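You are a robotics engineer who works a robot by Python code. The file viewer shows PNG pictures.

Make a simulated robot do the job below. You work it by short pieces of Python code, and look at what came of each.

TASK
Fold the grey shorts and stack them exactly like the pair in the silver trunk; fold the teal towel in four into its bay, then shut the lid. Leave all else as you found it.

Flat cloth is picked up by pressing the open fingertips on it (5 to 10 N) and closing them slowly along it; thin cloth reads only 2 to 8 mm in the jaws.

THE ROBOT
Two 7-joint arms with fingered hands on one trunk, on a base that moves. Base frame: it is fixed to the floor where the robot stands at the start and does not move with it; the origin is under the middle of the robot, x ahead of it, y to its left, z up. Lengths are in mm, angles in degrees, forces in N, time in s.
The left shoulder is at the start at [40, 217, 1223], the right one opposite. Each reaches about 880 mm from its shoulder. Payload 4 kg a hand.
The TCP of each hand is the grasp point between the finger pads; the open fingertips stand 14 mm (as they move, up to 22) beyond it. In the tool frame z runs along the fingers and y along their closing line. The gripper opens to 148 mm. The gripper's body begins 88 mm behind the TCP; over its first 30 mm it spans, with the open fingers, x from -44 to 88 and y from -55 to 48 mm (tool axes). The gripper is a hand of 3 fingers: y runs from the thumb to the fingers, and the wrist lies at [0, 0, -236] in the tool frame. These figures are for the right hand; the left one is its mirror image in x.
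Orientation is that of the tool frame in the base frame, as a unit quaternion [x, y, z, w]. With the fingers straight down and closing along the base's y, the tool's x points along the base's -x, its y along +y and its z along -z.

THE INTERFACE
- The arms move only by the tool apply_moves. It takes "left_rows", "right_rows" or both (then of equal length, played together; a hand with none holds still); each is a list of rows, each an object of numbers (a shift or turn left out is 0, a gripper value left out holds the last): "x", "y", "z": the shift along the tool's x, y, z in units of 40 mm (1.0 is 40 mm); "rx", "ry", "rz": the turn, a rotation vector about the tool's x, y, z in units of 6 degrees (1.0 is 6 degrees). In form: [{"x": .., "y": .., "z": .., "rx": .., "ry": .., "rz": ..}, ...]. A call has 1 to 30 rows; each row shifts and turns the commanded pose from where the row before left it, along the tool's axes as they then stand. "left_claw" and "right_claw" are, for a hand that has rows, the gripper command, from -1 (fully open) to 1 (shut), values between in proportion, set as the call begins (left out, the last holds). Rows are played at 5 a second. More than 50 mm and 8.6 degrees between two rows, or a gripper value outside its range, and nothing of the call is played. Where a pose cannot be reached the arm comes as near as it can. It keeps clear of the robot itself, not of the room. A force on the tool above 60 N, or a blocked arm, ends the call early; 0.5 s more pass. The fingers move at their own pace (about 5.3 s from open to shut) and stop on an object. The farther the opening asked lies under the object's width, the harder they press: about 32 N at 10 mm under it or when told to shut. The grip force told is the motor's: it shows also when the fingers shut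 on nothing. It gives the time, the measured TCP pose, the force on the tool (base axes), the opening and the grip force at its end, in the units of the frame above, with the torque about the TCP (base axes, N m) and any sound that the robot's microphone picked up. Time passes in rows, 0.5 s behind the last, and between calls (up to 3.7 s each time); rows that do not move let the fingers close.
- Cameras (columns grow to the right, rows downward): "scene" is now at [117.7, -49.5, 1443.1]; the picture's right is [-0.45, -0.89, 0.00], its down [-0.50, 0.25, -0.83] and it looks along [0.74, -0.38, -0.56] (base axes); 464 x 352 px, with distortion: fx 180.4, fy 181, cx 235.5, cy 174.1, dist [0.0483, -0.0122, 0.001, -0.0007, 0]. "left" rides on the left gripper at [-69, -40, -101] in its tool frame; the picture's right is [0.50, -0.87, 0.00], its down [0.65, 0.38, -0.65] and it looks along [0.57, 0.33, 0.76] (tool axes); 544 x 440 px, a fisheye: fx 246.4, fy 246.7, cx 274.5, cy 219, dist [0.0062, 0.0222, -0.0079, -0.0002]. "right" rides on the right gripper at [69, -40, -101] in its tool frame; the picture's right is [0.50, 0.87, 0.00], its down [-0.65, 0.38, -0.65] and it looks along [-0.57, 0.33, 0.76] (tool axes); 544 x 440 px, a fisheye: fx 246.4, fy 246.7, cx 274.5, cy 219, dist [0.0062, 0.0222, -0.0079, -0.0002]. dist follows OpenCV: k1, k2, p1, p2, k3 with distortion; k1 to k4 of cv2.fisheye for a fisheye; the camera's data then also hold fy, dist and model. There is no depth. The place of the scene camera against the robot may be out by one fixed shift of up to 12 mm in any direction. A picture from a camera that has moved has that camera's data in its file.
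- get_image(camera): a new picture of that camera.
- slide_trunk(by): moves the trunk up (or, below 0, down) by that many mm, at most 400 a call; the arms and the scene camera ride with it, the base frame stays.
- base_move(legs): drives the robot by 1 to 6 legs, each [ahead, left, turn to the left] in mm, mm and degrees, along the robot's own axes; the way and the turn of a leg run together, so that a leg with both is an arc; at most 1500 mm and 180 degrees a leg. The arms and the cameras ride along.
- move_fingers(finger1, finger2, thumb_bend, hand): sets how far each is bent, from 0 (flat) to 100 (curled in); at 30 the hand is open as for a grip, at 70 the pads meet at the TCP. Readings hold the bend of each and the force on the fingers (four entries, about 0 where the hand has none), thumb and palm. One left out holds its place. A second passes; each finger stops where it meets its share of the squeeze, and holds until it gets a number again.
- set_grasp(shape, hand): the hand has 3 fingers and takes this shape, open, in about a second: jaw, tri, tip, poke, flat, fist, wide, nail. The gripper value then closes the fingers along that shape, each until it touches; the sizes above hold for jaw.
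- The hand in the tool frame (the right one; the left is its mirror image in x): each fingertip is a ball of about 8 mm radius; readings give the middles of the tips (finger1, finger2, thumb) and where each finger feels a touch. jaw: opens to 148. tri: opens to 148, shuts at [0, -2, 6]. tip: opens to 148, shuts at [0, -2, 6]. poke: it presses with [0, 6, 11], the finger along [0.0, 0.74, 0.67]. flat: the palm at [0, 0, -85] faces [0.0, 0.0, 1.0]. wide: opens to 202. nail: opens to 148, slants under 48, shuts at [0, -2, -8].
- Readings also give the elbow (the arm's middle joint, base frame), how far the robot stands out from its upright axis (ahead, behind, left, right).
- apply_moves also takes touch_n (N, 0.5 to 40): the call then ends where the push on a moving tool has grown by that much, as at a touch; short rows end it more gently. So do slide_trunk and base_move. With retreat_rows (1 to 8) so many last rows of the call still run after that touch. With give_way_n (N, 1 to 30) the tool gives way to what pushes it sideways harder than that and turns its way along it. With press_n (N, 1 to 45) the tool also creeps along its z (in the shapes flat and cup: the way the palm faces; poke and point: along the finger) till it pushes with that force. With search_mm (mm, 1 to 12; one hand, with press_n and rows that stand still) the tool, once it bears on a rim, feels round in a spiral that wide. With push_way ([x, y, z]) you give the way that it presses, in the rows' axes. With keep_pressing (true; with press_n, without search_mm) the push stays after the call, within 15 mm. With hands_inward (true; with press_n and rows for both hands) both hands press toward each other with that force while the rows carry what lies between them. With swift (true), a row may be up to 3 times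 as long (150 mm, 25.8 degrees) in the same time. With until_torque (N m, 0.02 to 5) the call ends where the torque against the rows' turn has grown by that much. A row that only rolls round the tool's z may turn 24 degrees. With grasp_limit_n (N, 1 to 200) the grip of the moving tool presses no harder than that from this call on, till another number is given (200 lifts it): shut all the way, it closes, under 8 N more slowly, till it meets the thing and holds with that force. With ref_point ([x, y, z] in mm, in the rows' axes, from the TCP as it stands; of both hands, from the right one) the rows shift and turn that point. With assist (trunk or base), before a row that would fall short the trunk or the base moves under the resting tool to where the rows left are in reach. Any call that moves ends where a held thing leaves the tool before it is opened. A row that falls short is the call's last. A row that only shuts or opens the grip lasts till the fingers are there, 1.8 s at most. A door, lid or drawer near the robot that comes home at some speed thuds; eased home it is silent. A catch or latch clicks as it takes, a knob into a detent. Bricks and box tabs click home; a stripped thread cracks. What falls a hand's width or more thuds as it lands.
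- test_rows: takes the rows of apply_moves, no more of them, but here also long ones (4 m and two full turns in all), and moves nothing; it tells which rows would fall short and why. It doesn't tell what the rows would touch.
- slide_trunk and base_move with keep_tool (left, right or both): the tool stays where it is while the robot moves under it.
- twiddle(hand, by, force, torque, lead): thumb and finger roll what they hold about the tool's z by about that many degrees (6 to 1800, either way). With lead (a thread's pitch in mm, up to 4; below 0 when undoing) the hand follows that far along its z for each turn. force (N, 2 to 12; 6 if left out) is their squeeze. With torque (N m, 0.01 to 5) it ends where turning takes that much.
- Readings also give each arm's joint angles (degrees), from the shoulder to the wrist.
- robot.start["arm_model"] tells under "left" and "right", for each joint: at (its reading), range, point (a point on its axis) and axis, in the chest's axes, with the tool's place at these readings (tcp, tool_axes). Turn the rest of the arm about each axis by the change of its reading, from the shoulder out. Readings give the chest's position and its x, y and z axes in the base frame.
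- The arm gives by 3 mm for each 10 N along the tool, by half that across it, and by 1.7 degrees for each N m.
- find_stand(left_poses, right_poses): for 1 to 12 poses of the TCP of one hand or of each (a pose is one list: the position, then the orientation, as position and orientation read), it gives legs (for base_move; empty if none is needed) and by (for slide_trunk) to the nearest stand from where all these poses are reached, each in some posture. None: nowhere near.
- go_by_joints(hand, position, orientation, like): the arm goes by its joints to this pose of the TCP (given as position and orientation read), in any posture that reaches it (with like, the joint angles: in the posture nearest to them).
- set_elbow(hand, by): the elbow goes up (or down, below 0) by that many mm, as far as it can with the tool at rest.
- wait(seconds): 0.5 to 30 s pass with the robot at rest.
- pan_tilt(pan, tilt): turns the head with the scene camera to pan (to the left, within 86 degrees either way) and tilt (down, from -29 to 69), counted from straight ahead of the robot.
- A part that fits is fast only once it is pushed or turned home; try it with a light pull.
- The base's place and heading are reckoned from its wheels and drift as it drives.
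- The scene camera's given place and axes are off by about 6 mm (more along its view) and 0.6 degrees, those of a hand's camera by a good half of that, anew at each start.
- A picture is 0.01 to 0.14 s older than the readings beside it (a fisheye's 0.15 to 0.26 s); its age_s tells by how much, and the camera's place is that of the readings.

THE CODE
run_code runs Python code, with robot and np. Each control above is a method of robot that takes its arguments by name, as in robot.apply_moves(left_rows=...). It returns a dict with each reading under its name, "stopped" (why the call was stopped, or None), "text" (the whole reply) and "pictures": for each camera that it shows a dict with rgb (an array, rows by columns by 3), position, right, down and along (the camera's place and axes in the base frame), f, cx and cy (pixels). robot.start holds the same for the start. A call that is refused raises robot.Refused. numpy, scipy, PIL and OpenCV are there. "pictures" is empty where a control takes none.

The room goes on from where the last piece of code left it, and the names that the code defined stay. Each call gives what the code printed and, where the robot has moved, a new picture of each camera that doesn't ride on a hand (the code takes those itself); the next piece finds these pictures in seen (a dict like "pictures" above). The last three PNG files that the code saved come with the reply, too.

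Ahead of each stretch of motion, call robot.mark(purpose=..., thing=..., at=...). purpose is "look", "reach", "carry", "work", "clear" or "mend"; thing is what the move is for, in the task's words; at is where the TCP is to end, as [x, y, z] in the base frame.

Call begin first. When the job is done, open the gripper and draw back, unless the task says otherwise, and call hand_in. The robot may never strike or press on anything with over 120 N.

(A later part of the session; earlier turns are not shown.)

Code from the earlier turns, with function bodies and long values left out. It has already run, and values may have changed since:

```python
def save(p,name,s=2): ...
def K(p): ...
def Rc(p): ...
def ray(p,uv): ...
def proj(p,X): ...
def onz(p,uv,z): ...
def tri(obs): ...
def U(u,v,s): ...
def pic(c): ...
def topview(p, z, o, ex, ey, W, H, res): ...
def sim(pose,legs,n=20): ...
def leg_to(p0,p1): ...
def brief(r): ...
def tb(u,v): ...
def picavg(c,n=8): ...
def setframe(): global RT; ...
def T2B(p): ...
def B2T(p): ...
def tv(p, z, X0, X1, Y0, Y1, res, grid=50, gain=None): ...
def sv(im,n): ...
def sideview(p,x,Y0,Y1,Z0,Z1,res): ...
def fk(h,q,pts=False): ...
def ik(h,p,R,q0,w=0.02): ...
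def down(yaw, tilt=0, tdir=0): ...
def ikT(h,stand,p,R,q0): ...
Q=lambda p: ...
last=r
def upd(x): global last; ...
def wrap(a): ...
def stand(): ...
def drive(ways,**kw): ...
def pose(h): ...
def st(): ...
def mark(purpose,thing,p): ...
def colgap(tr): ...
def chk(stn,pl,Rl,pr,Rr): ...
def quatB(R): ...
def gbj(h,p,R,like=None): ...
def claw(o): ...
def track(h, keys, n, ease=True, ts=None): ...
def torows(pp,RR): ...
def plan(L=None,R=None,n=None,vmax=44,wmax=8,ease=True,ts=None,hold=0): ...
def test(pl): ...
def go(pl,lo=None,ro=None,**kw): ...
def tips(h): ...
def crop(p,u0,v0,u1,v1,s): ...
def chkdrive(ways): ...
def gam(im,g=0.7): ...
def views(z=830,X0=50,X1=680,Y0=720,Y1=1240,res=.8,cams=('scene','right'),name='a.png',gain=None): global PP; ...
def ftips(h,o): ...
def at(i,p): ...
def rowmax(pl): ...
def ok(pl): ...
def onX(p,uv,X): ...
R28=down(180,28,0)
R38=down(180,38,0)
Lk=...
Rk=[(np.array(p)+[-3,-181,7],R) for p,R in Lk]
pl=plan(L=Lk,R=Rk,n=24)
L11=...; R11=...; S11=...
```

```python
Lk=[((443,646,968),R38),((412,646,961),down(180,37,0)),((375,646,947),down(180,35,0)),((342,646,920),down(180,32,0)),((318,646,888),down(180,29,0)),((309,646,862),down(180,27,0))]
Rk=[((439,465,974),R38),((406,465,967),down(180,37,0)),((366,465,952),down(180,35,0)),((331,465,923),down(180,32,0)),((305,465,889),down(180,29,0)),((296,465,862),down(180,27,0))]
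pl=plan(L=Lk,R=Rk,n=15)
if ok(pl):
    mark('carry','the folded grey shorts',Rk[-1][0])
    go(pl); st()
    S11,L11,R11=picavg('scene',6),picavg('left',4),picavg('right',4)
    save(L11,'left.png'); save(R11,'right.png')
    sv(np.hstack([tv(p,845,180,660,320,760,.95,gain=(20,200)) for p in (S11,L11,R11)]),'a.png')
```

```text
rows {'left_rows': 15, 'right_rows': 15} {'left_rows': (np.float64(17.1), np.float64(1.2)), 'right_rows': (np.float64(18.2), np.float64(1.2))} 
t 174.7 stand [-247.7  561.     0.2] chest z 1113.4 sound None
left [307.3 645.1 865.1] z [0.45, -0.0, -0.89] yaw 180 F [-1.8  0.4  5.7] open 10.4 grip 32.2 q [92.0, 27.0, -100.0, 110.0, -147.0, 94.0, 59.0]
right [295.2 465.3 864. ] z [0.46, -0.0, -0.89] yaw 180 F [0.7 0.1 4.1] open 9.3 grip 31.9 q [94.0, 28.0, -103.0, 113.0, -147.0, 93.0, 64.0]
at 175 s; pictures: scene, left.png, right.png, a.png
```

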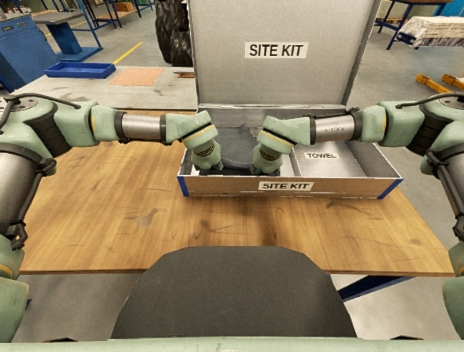

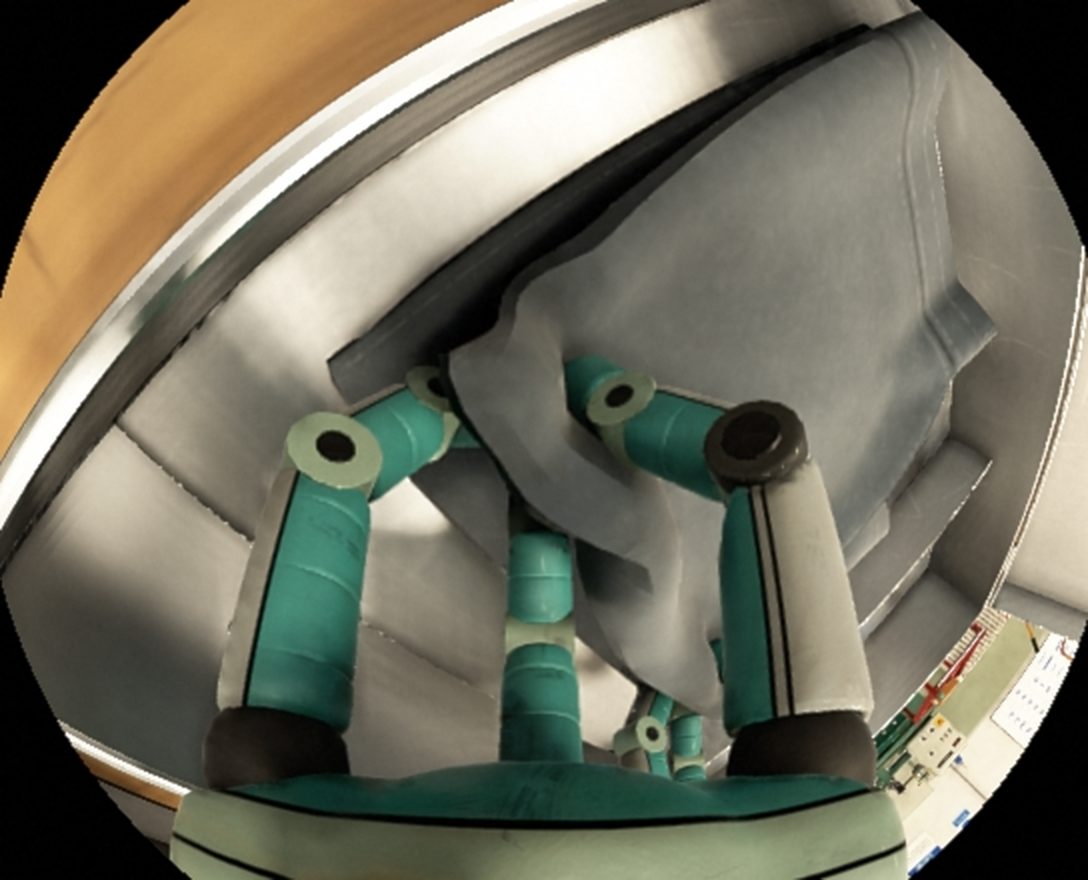

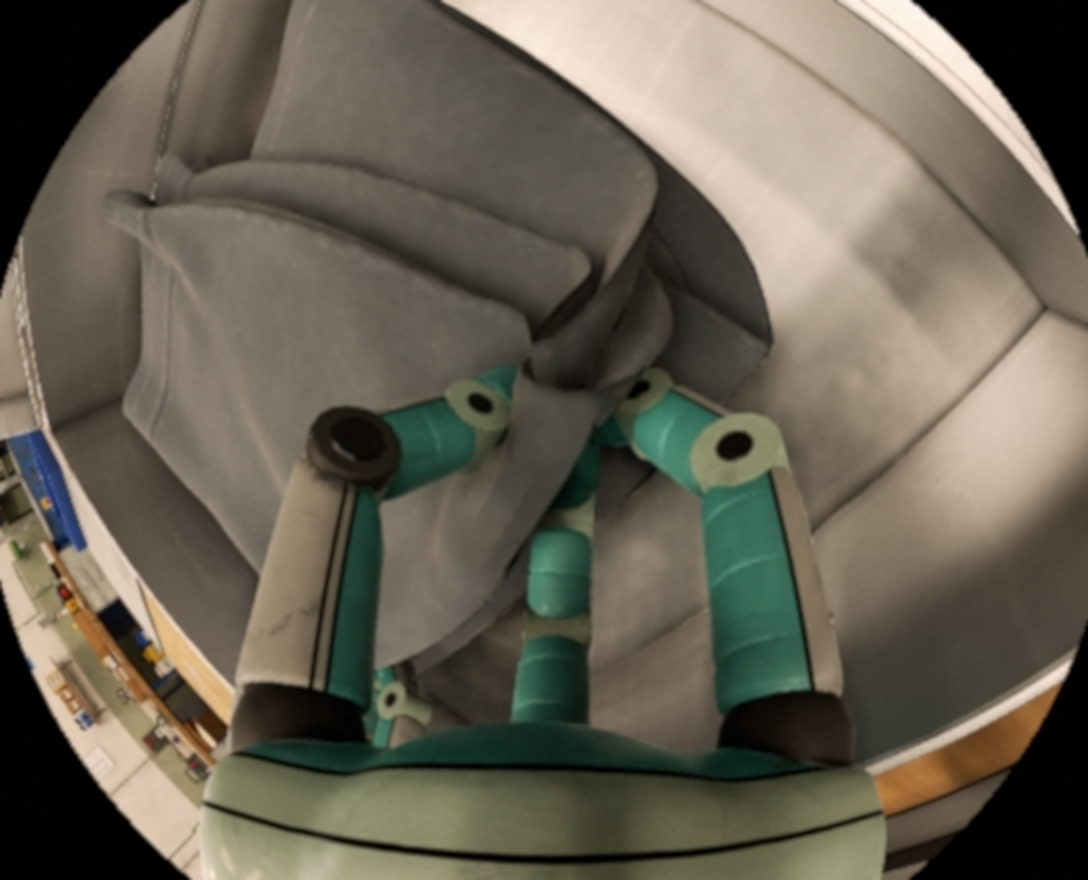

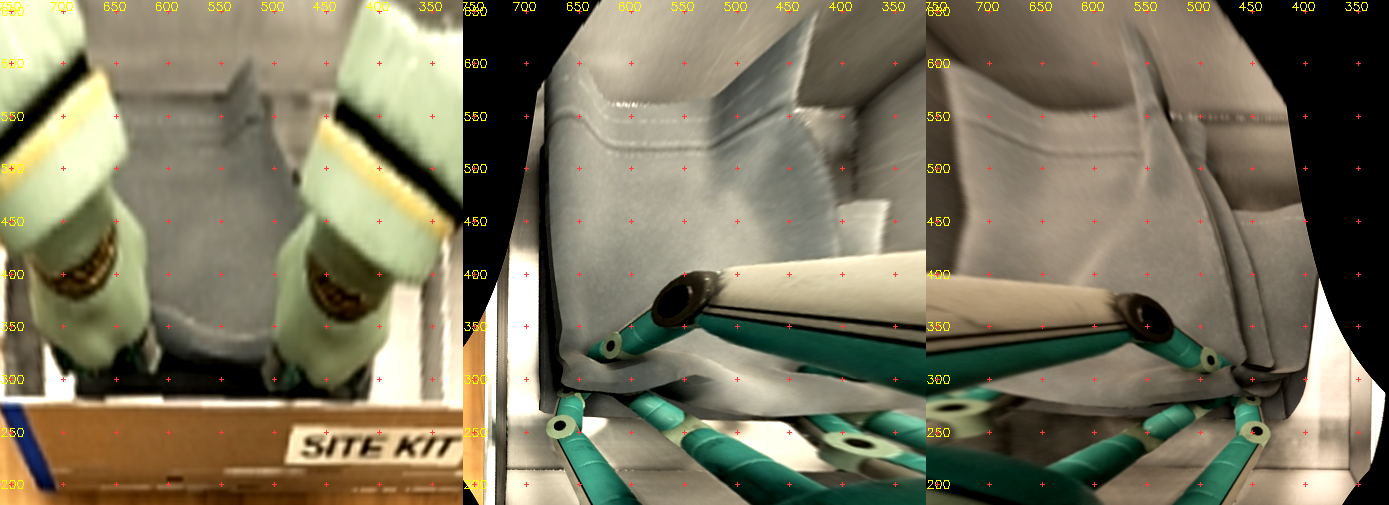

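```python
mark('clear','the folded grey shorts',[255,465,980])
upd(robot.move_fingers(hand='right',thumb_bend=54)); upd(robot.move_fingers(hand='left',thumb_bend=54)); st()
Lk=[((292,644,868),down(180,16,0)),((268,643,870),down(180,3,0)),((250,642,871),down(180,8,180)),((250,642,900),down(180,8,180)),((262,645,985),down(180,0,0))]
Rk=[((283,465,868),down(180,16,0)),((263,465,870),down(180,3,0)),((248,465,871),down(180,8,180)),((248,465,900),down(180,8,180)),((262,462,985),down(180,0,0))]
pl=plan(L=Lk,R=Rk,n=17,ts=[.2,.42,.62,.75,1],ease=False)
if ok(pl):
    go(pl); st()
    S11,L11,R11=picavg('scene',6),picavg('left',4),picavg('right',4)
    save(L11,'left.png'); save(R11,'right.png')
    sv(np.hstack([tv(p,848,180,660,320,760,.95,gain=(20,200)) for p in (S11,L11,R11)]),'a.png')
```

```text
t 178.5 stand [-247.7  561.     0.2] chest z 1113.3 sound None
left [309.4 646.  862.2] z [0.45, -0.0, -0.89] yaw 180 F [-1.  -0.4  0.3] open 15.9 grip 0.1 q [92.0, 27.0, -100.0, 109.0, -147.0, 94.0, 59.0]
right [296.3 464.9 862.2] z [0.45, -0.0, -0.89] yaw 180 F [ 0.2 -0.5  1.1] open 13.3 grip 0.1 q [94.0, 28.0, -103.0, 113.0, -146.0, 93.0, 64.0]
rows {'left_rows': 17, 'right_rows': 17} {'left_rows': (np.float64(23.9), np.float64(3.5)), 'right_rows': (np.float64(24.0), np.float64(3.5))} 
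!! stopped stopped in row 17 (right hand): the held thing left the tool; the commanded pose is now the measured one None
t 182.4 stand [-247.7  561.     0.2] chest z 1113.3 sound None
left [261.8 645.3 985.1] z [-0.0, -0.0, -1.0] yaw 180 F [ 0.1 -0.6 -2.3] open 17.4 grip 0.0 q [106.0, 23.0, -94.0, 92.0, -112.0, 112.0, 32.0]
right [261.3 461.8 984.8] z [0.0, -0.0, -1.0] yaw 180 F [-0.3  0.  -0.1] open 13.3 grip 0.1 q [108.0, 25.0, -97.0, 93.0, -109.0, 109.0, 32.0]
at 183 s; pictures: scene, left.png, right.png, a.png
```

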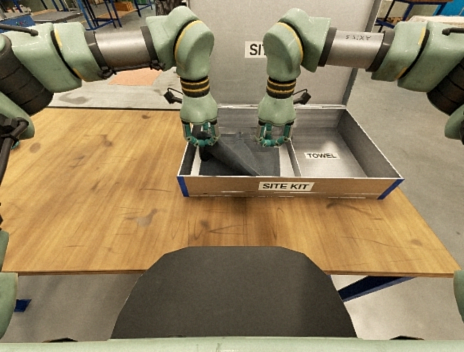

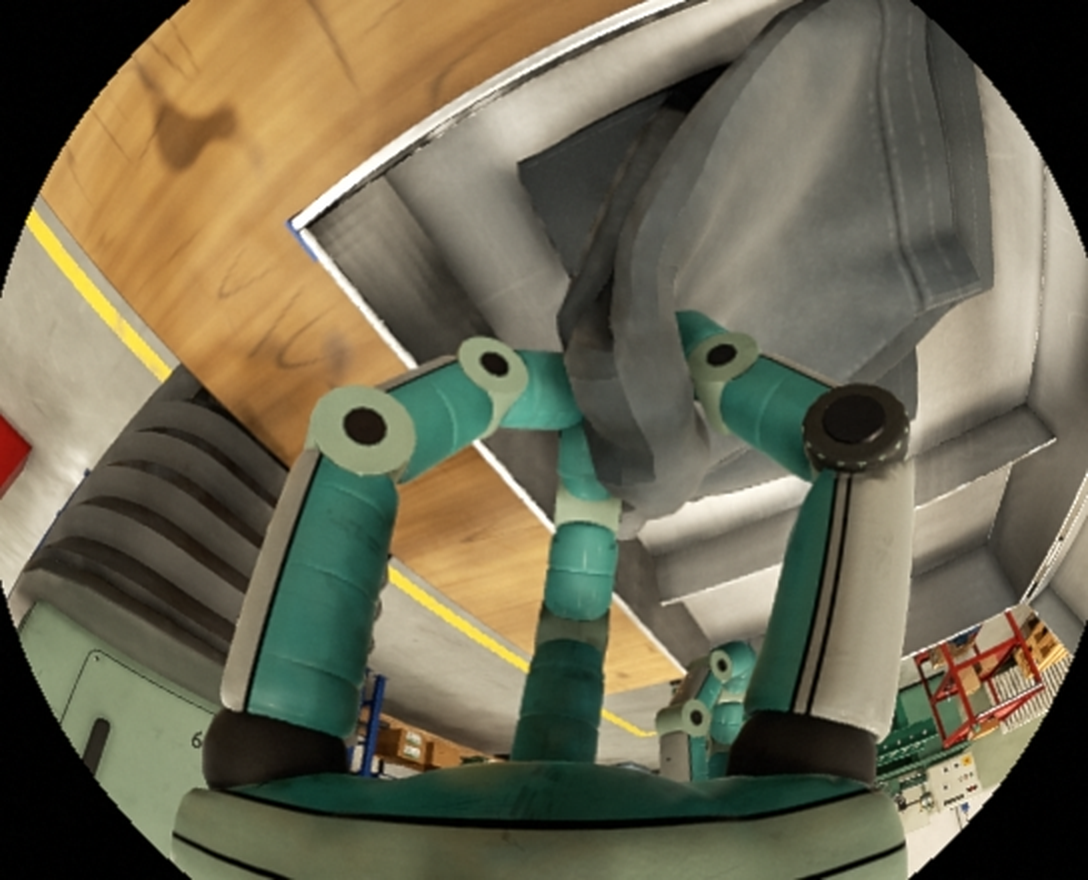

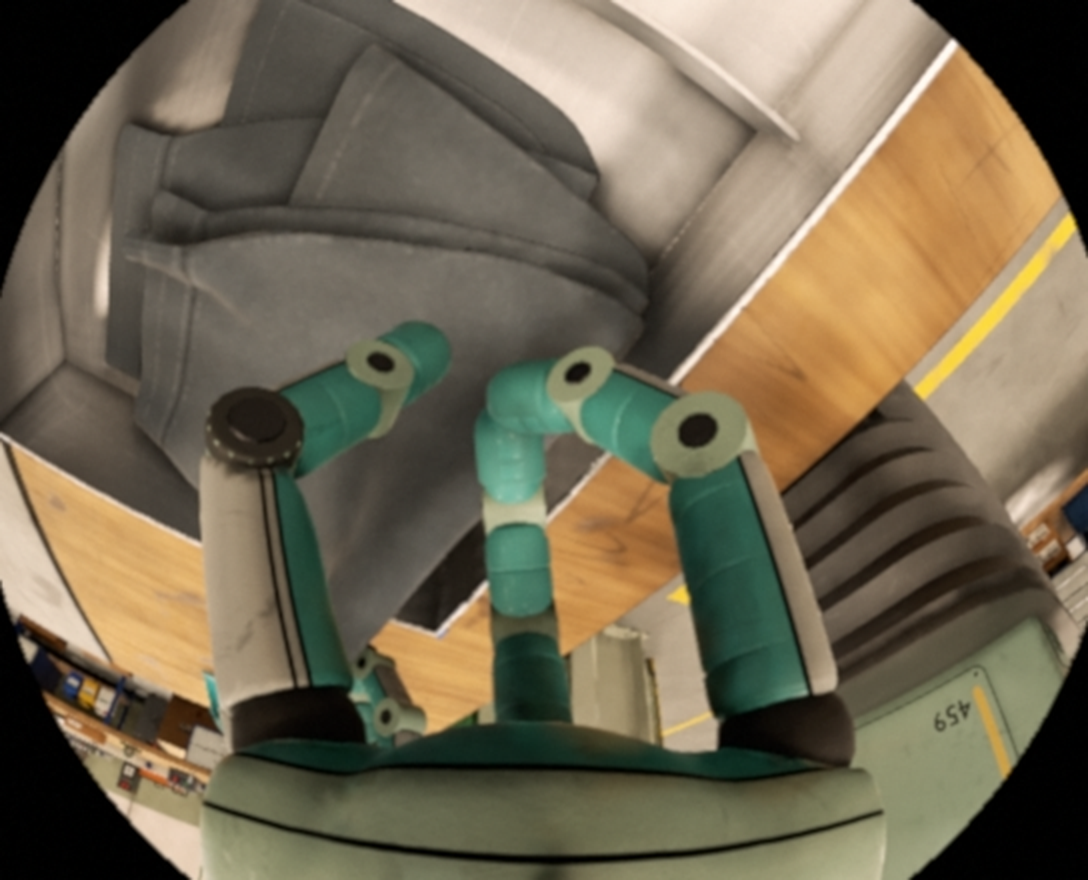

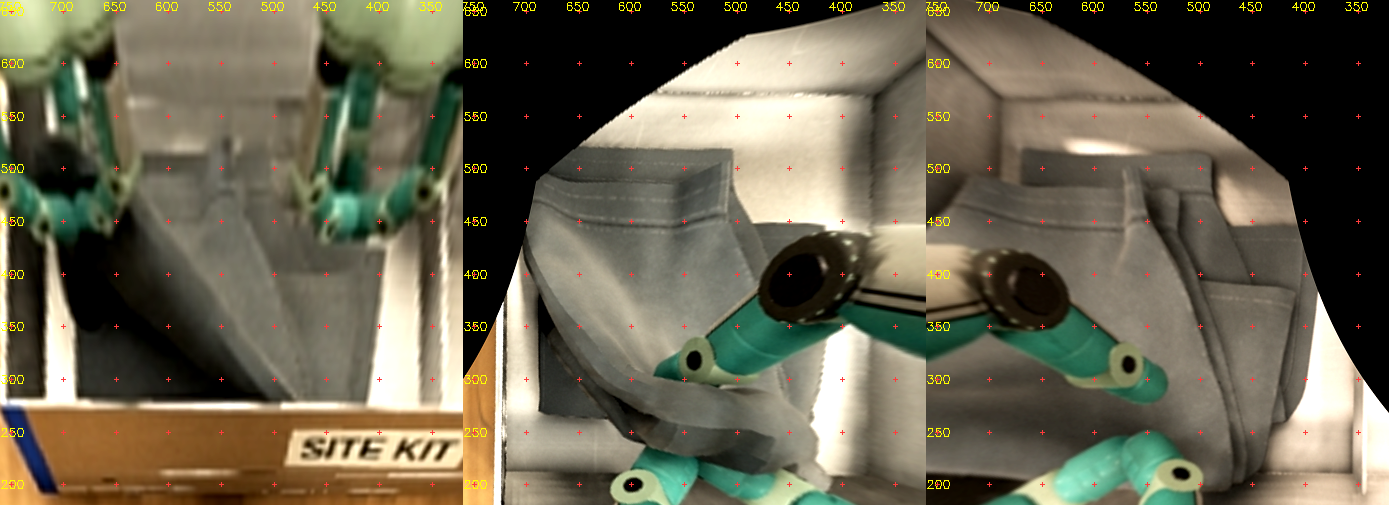

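```python
mark('mend','the folded grey shorts',[345,630,1085])
go(dict(left_rows=[{}]*5,right_rows=[{}]*5),lo=0,ro=75); st(); print(last['left_fingertips'],last['left_bend'])
L11=picavg('left',2); save(L11,'left.png')
```

```text
t 184.9 stand [-247.7  561.     0.2] chest z 1113.3 sound None
left [262.  645.3 985.5] z [-0.0, -0.0, -1.0] yaw 180 F [ 0.1 -0.2 -0.7] open 5.8 grip 0.0 q [106.0, 23.0, -94.0, 92.0, -112.0, 112.0, 32.0]
right [261.5 461.9 984.6] z [-0.0, -0.01, -1.0] yaw 180 F [-0.1 -0.   0.2] open 74.8 grip 0.0 q [108.0, 25.0, -97.0, 93.0, -109.0, 109.0, 32.0]
[[-11.9, 6.8, 6.0], [9.0, 5.4, 6.2], [0.5, -10.1, 6.2]] [67.0, 69.0, 69.0]
at 185 s; pictures: scene, left.png
```

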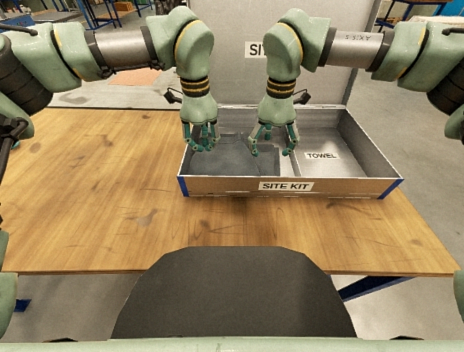

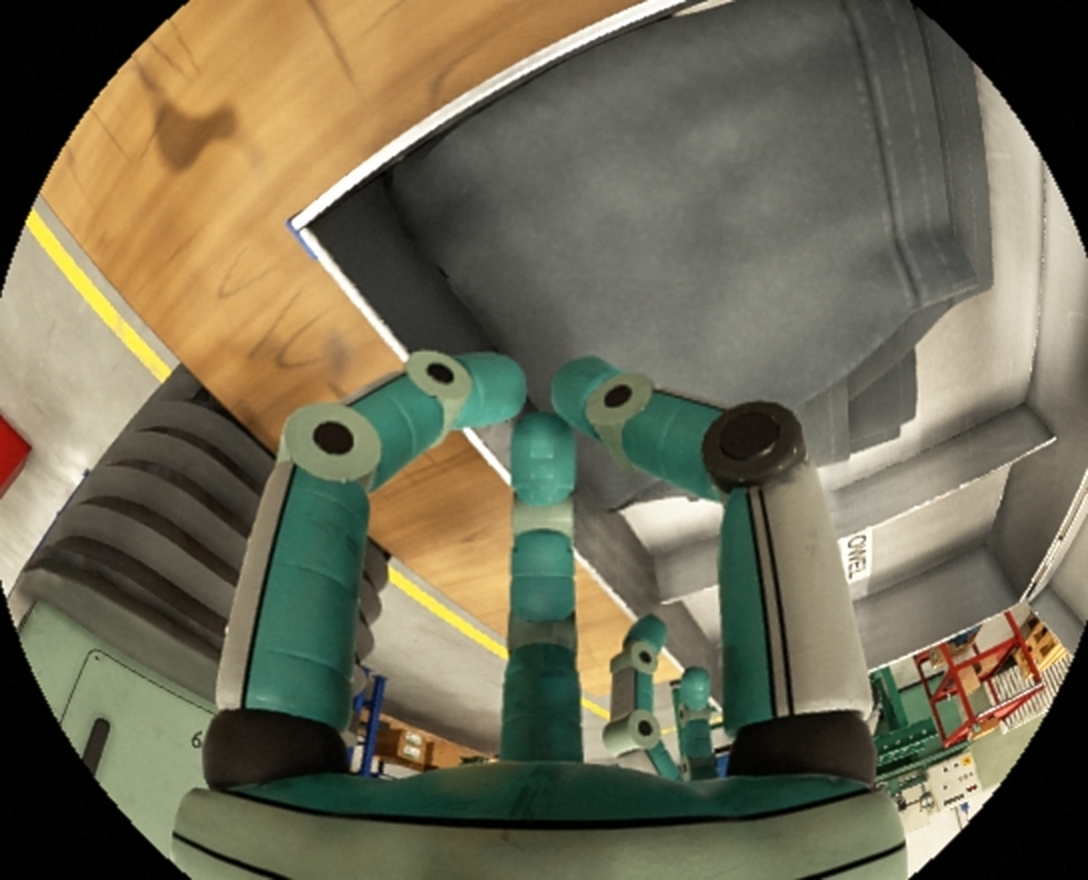

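```python
S11,L11,R11=picavg('scene',8),picavg('left',5),picavg('right',5)
save(R11,'right.png')
sv(np.hstack([gam(tv(p,846,170,620,320,760,.65)) for p in (L11,R11)]),'a.png')
sv(gam(crop(S11,170,90,310,200,7),.6),'b.png')
```

```text
at 185 s; pictures: right.png, a.png, b.png
```

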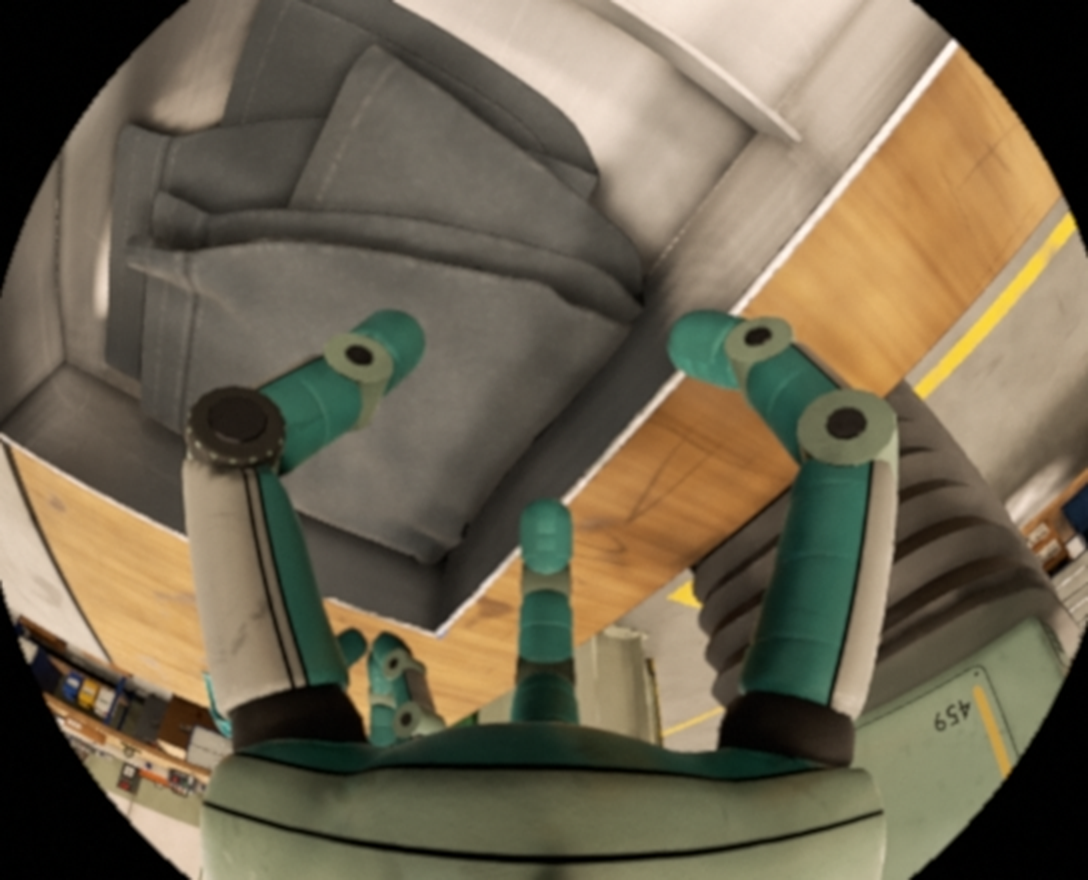

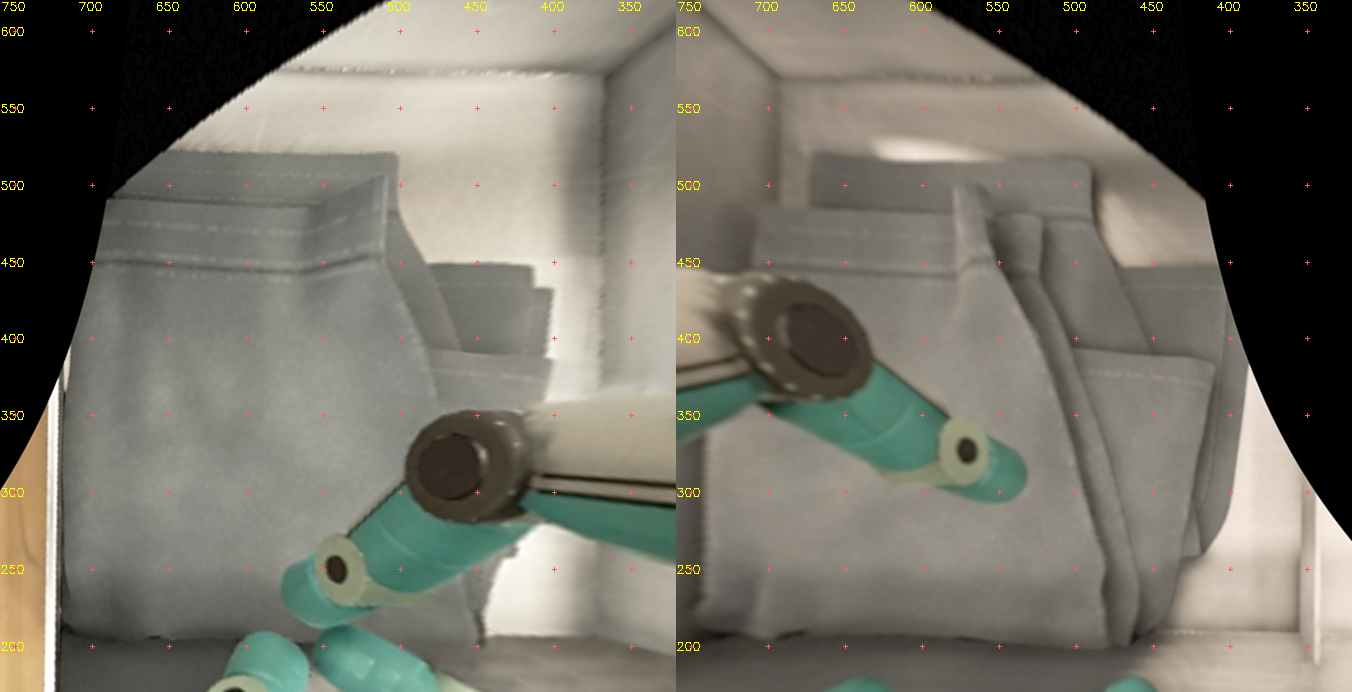

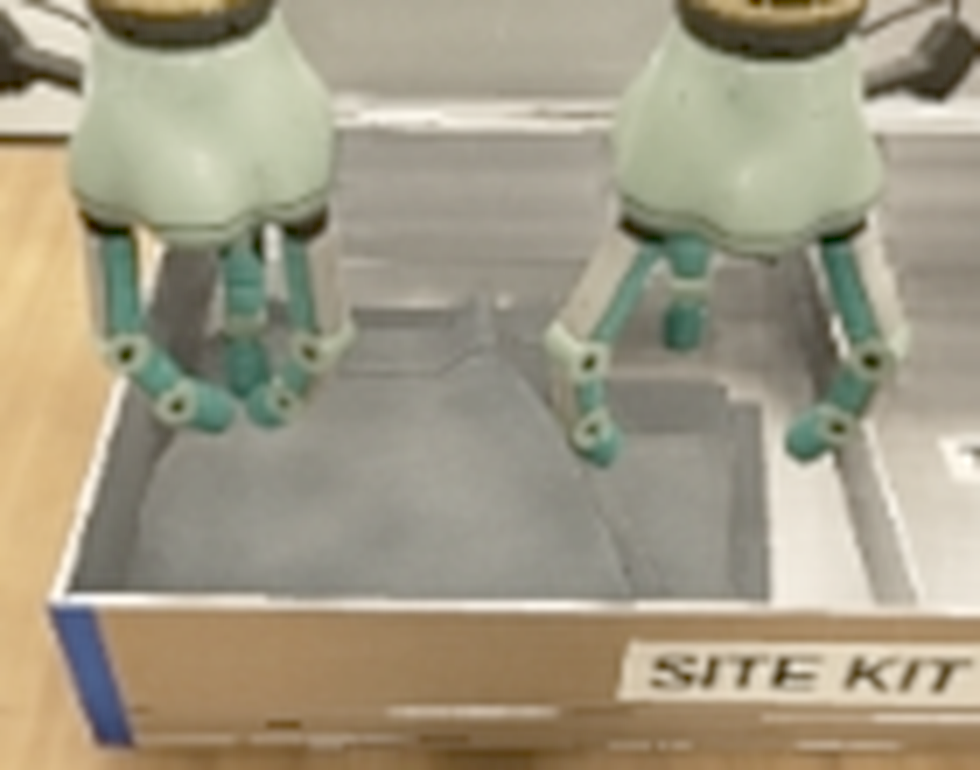

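```python
mark('mend','the folded grey shorts',[256,590,845])
upd(robot.move_fingers(hand='left',finger1=30,finger2=30,thumb_bend=92))
pl=plan(L=[((262,590,945),down(180))],R=[((290,340,1010),down(195))],n=9,hold=5)
if ok(pl):
    go(pl); st(); print(tips('left'),last['left_bend'])
    L11,R11=picavg('left',4),picavg('right',4); save(L11,'left.png')
    sv(np.hstack([gam(tv(p,912,150,420,420,760,.5)) for p in (L11,R11)]),'a.png')
    sv(np.hstack([gam(tv(p,836,150,420,420,760,.5)) for p in (L11,R11)]),'b.png')
```

```text
rows {'left_rows': 14, 'right_rows': 14} {'left_rows': (np.float64(9.7), np.float64(0.0)), 'right_rows': (np.float64(18.1), np.float64(2.1))} 
t 190.4 stand [-247.7  561.     0.2] chest z 1113.3 sound None
left [261.3 590.5 944.4] z [0.0, -0.0, -1.0] yaw 180 F [-0.1  0.2 -0.4] open 65.8 grip 0.0 q [101.0, 16.0, -94.0, 90.0, -114.0, 108.0, 38.0]
right [ 289.1  340.1 1009.7] z [-0.0, 0.0, -1.0] yaw 195 F [-0.   0.1  0.4] open 74.8 grip 0.2 q [114.0, 37.0, -104.0, 88.0, -108.0, 111.0, -2.0]
[[219.8 659.6 937.5]
 [221.5 520.1 938.7]
 [238.  590.1 974.4]] [30.0, 30.0, 97.0]
at 190 s; pictures: scene, left.png, a.png, b.png
```

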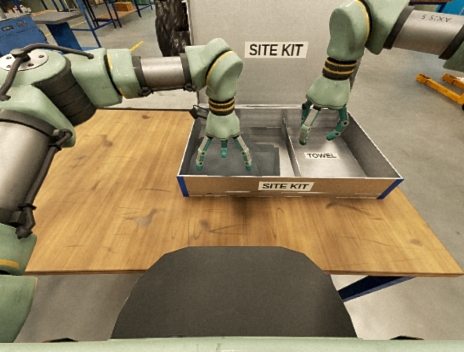

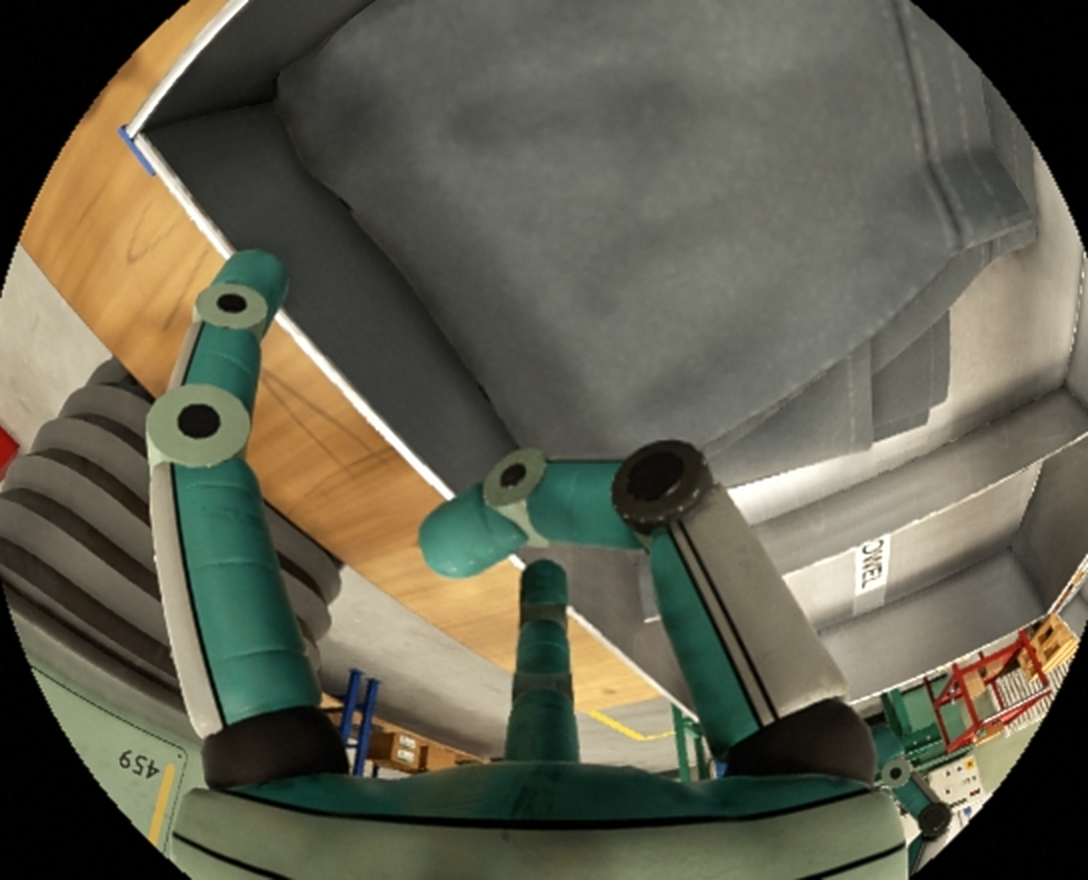

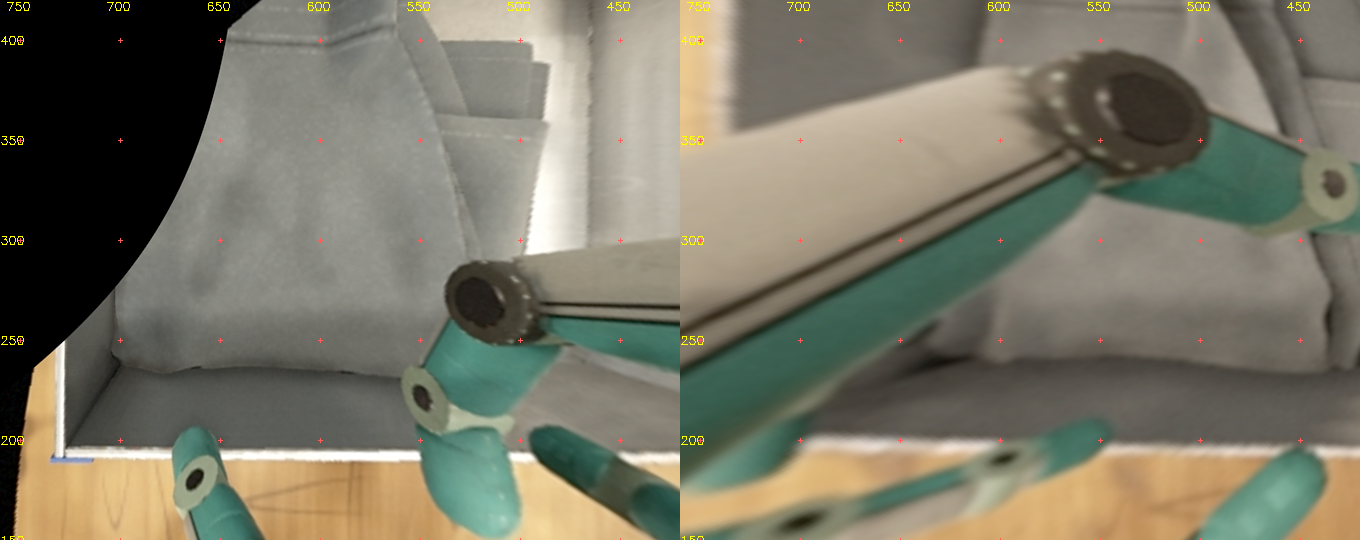

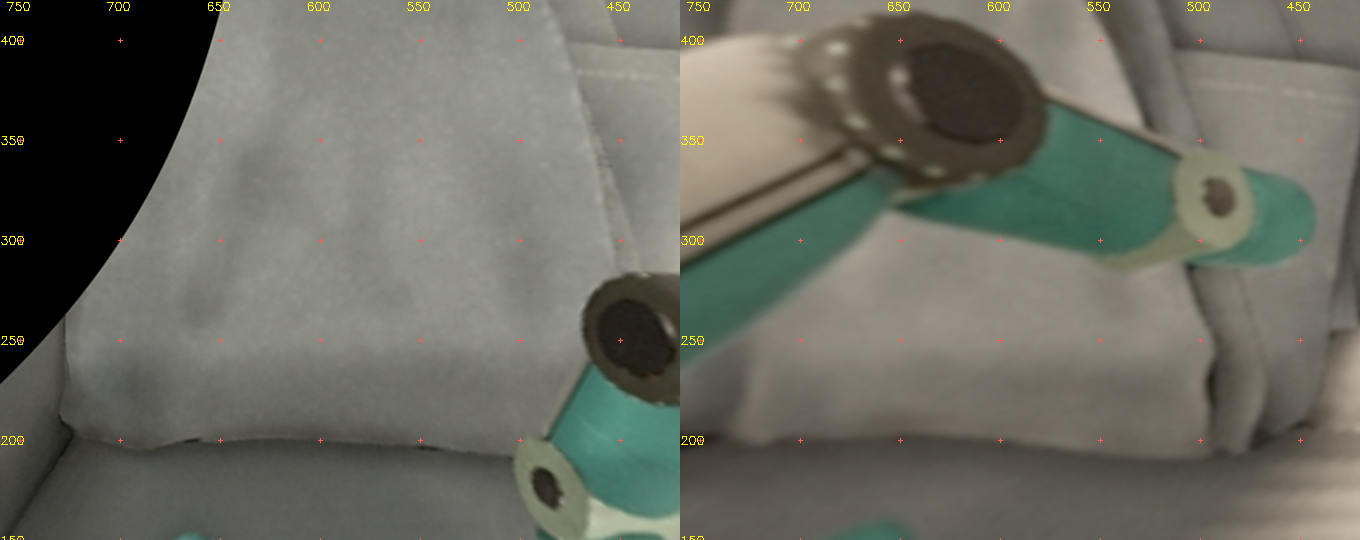

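```python
go(plan(L=[((255,590,862),down(180))],n=5)); 
go(dict(left_rows=[{}]*8),press_n=8); st(); print(tips('left'))
pL,RL=pose('left')
go(plan(L=[(pL+[36,-26,0],None)],n=9,ease=False),press_n=8); st(); print(tips('left'))
S11,L11,R11=picavg('scene',6),picavg('left',4),picavg('right',4); save(L11,'left.png')
sv(np.hstack([gam(tv(p,846,170,620,320,760,.95)) for p in (S11,L11,R11)]),'a.png')
```

```text
t 194.3 stand [-247.7  561.     0.2] chest z 1113.3 sound None
left [255.3 589.3 851.1] z [-0.0, -0.0, -1.0] yaw 179 F [ 2.7 -1.1  2.7] open 65.5 grip 0.8 q [92.0, 16.0, -97.0, 92.0, -120.0, 101.0, 44.0]
right [ 289.1  340.1 1009.6] z [-0.0, 0.0, -1.0] yaw 195 F [0.1 0.1 0.5] open 74.8 grip 0.0 q [114.0, 37.0, -104.0, 88.0, -108.0, 111.0, -2.0]
[[214.7 660.3 845.1]
 [213.  518.5 844.9]
 [230.9 589.4 879.1]]
t 196.7 stand [-247.7  561.     0.2] chest z 1113.4 sound None
left [289.4 563.7 844.7] z [-0.02, -0.0, -1.0] yaw 180 F [-3.4  1.8  6.4] open 67.6 grip 0.0 q [91.0, 10.0, -97.0, 78.0, -118.0, 100.0, 37.0]
right [ 288.6  340.5 1009.9] z [-0.0, 0.0, -1.0] yaw 195 F [0.1 0.  0.5] open 74.8 grip 0.0 q [114.0, 37.0, -104.0, 88.0, -108.0, 111.0, -2.0]
[[245.4 637.8 840.3]
 [244.8 492.3 839.8]
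 [266.9 564.1 872.6]]
at 197 s; pictures: scene, left.png, a.png
```

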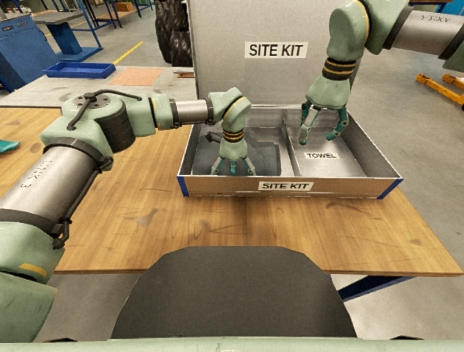

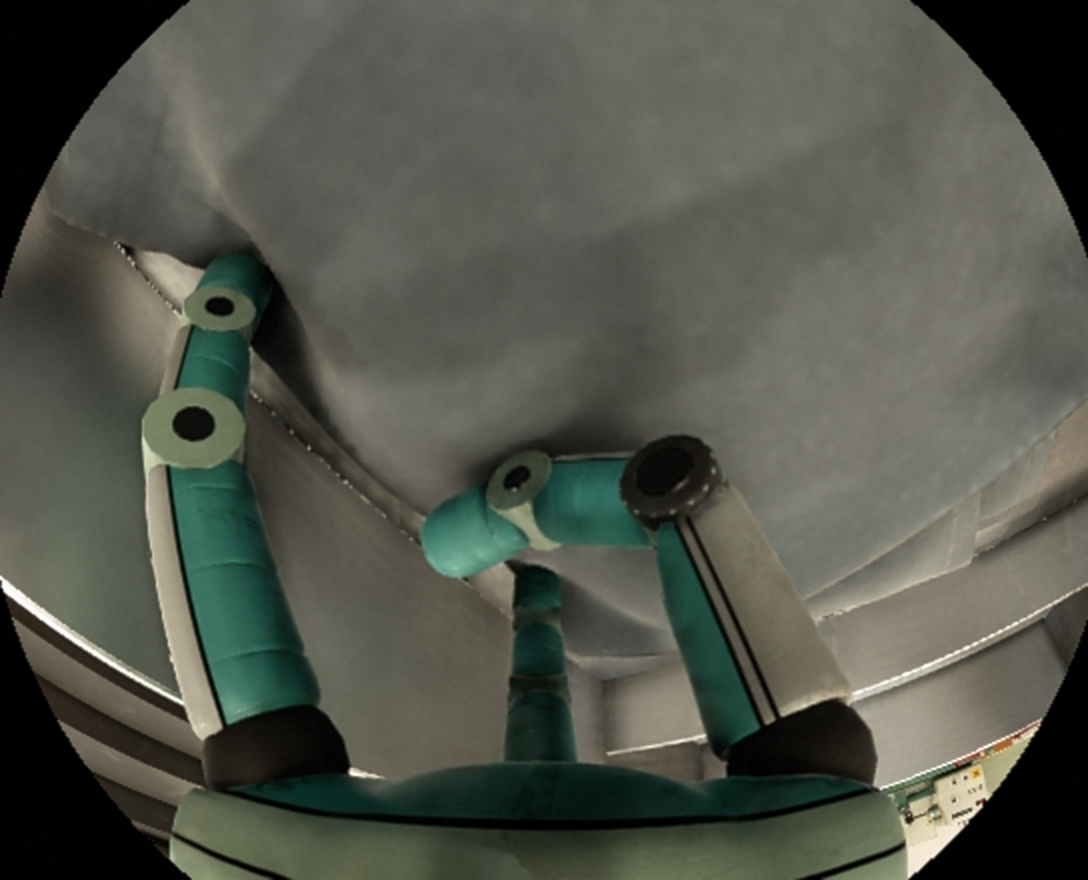

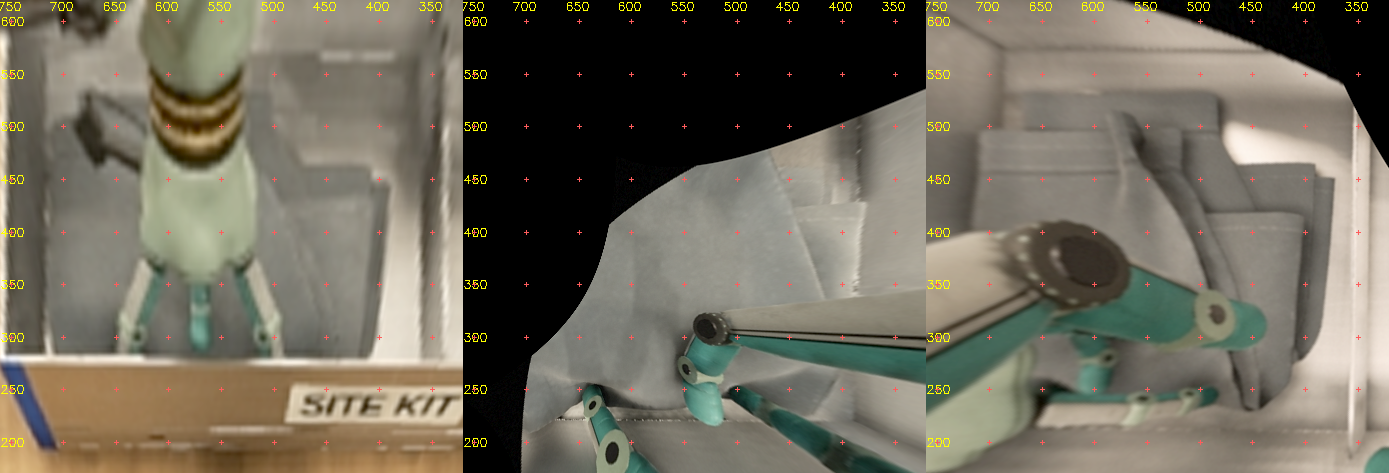

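```python
pL,RL=pose('left')
R10_=down(180,10,0)
pl=plan(L=[(pL+[-14,0,10],None),(pL+[-18,10,60],None),((258,640,945),down(180,6,0))],R=[((280,380,1000),down(190,3,0)),((258,455,945),down(180,6,0))],n=10)
if ok(pl):
    go(pl)
    go(plan(L=[((256,646,935),down(180,8,0))],R=[((256,470,935),down(180,8,0))],n=4,hold=8),lo=46,ro=46); st(); print(tips('left'),tips('right'))
    S11,L11,R11=picavg('scene',6),picavg('left',4),picavg('right',4); save(L11,'left.png'); save(R11,'right.png')
    sv(np.hstack([gam(tv(p,843,170,620,320,760,.65)) for p in (L11,R11)]),'a.png')
```

```text
rows {'left_rows': 10, 'right_rows': 10} {'left_rows': (np.float64(19.7), np.float64(1.6)), 'right_rows': (np.float64(17.2), np.float64(2.1))} 
t 203.3 stand [-247.7  561.     0.2] chest z 1113.3 sound None
left [256.4 646.1 934.4] z [0.14, 0.0, -0.99] yaw 180 F [-0.1 -0.  -0.3] open 46.4 grip 0.1 q [101.0, 26.0, -95.0, 104.0, -121.0, 104.0, 46.0]
right [256.1 470.3 934.4] z [0.14, -0.01, -0.99] yaw 180 F [ 0.2 -0.3  0.6] open 46.7 grip 0.0 q [103.0, 26.0, -97.0, 105.0, -119.0, 102.0, 46.0]
[[241.4 672.7 927.3]
 [242.9 619.7 926.6]
 [287.5 646.  933.2]] [[241.2 443.  926.6]
 [240.6 497.5 926.8]
 [287.7 469.7 932.3]]
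at 203 s; pictures: scene, left.png, right.png, a.png
```

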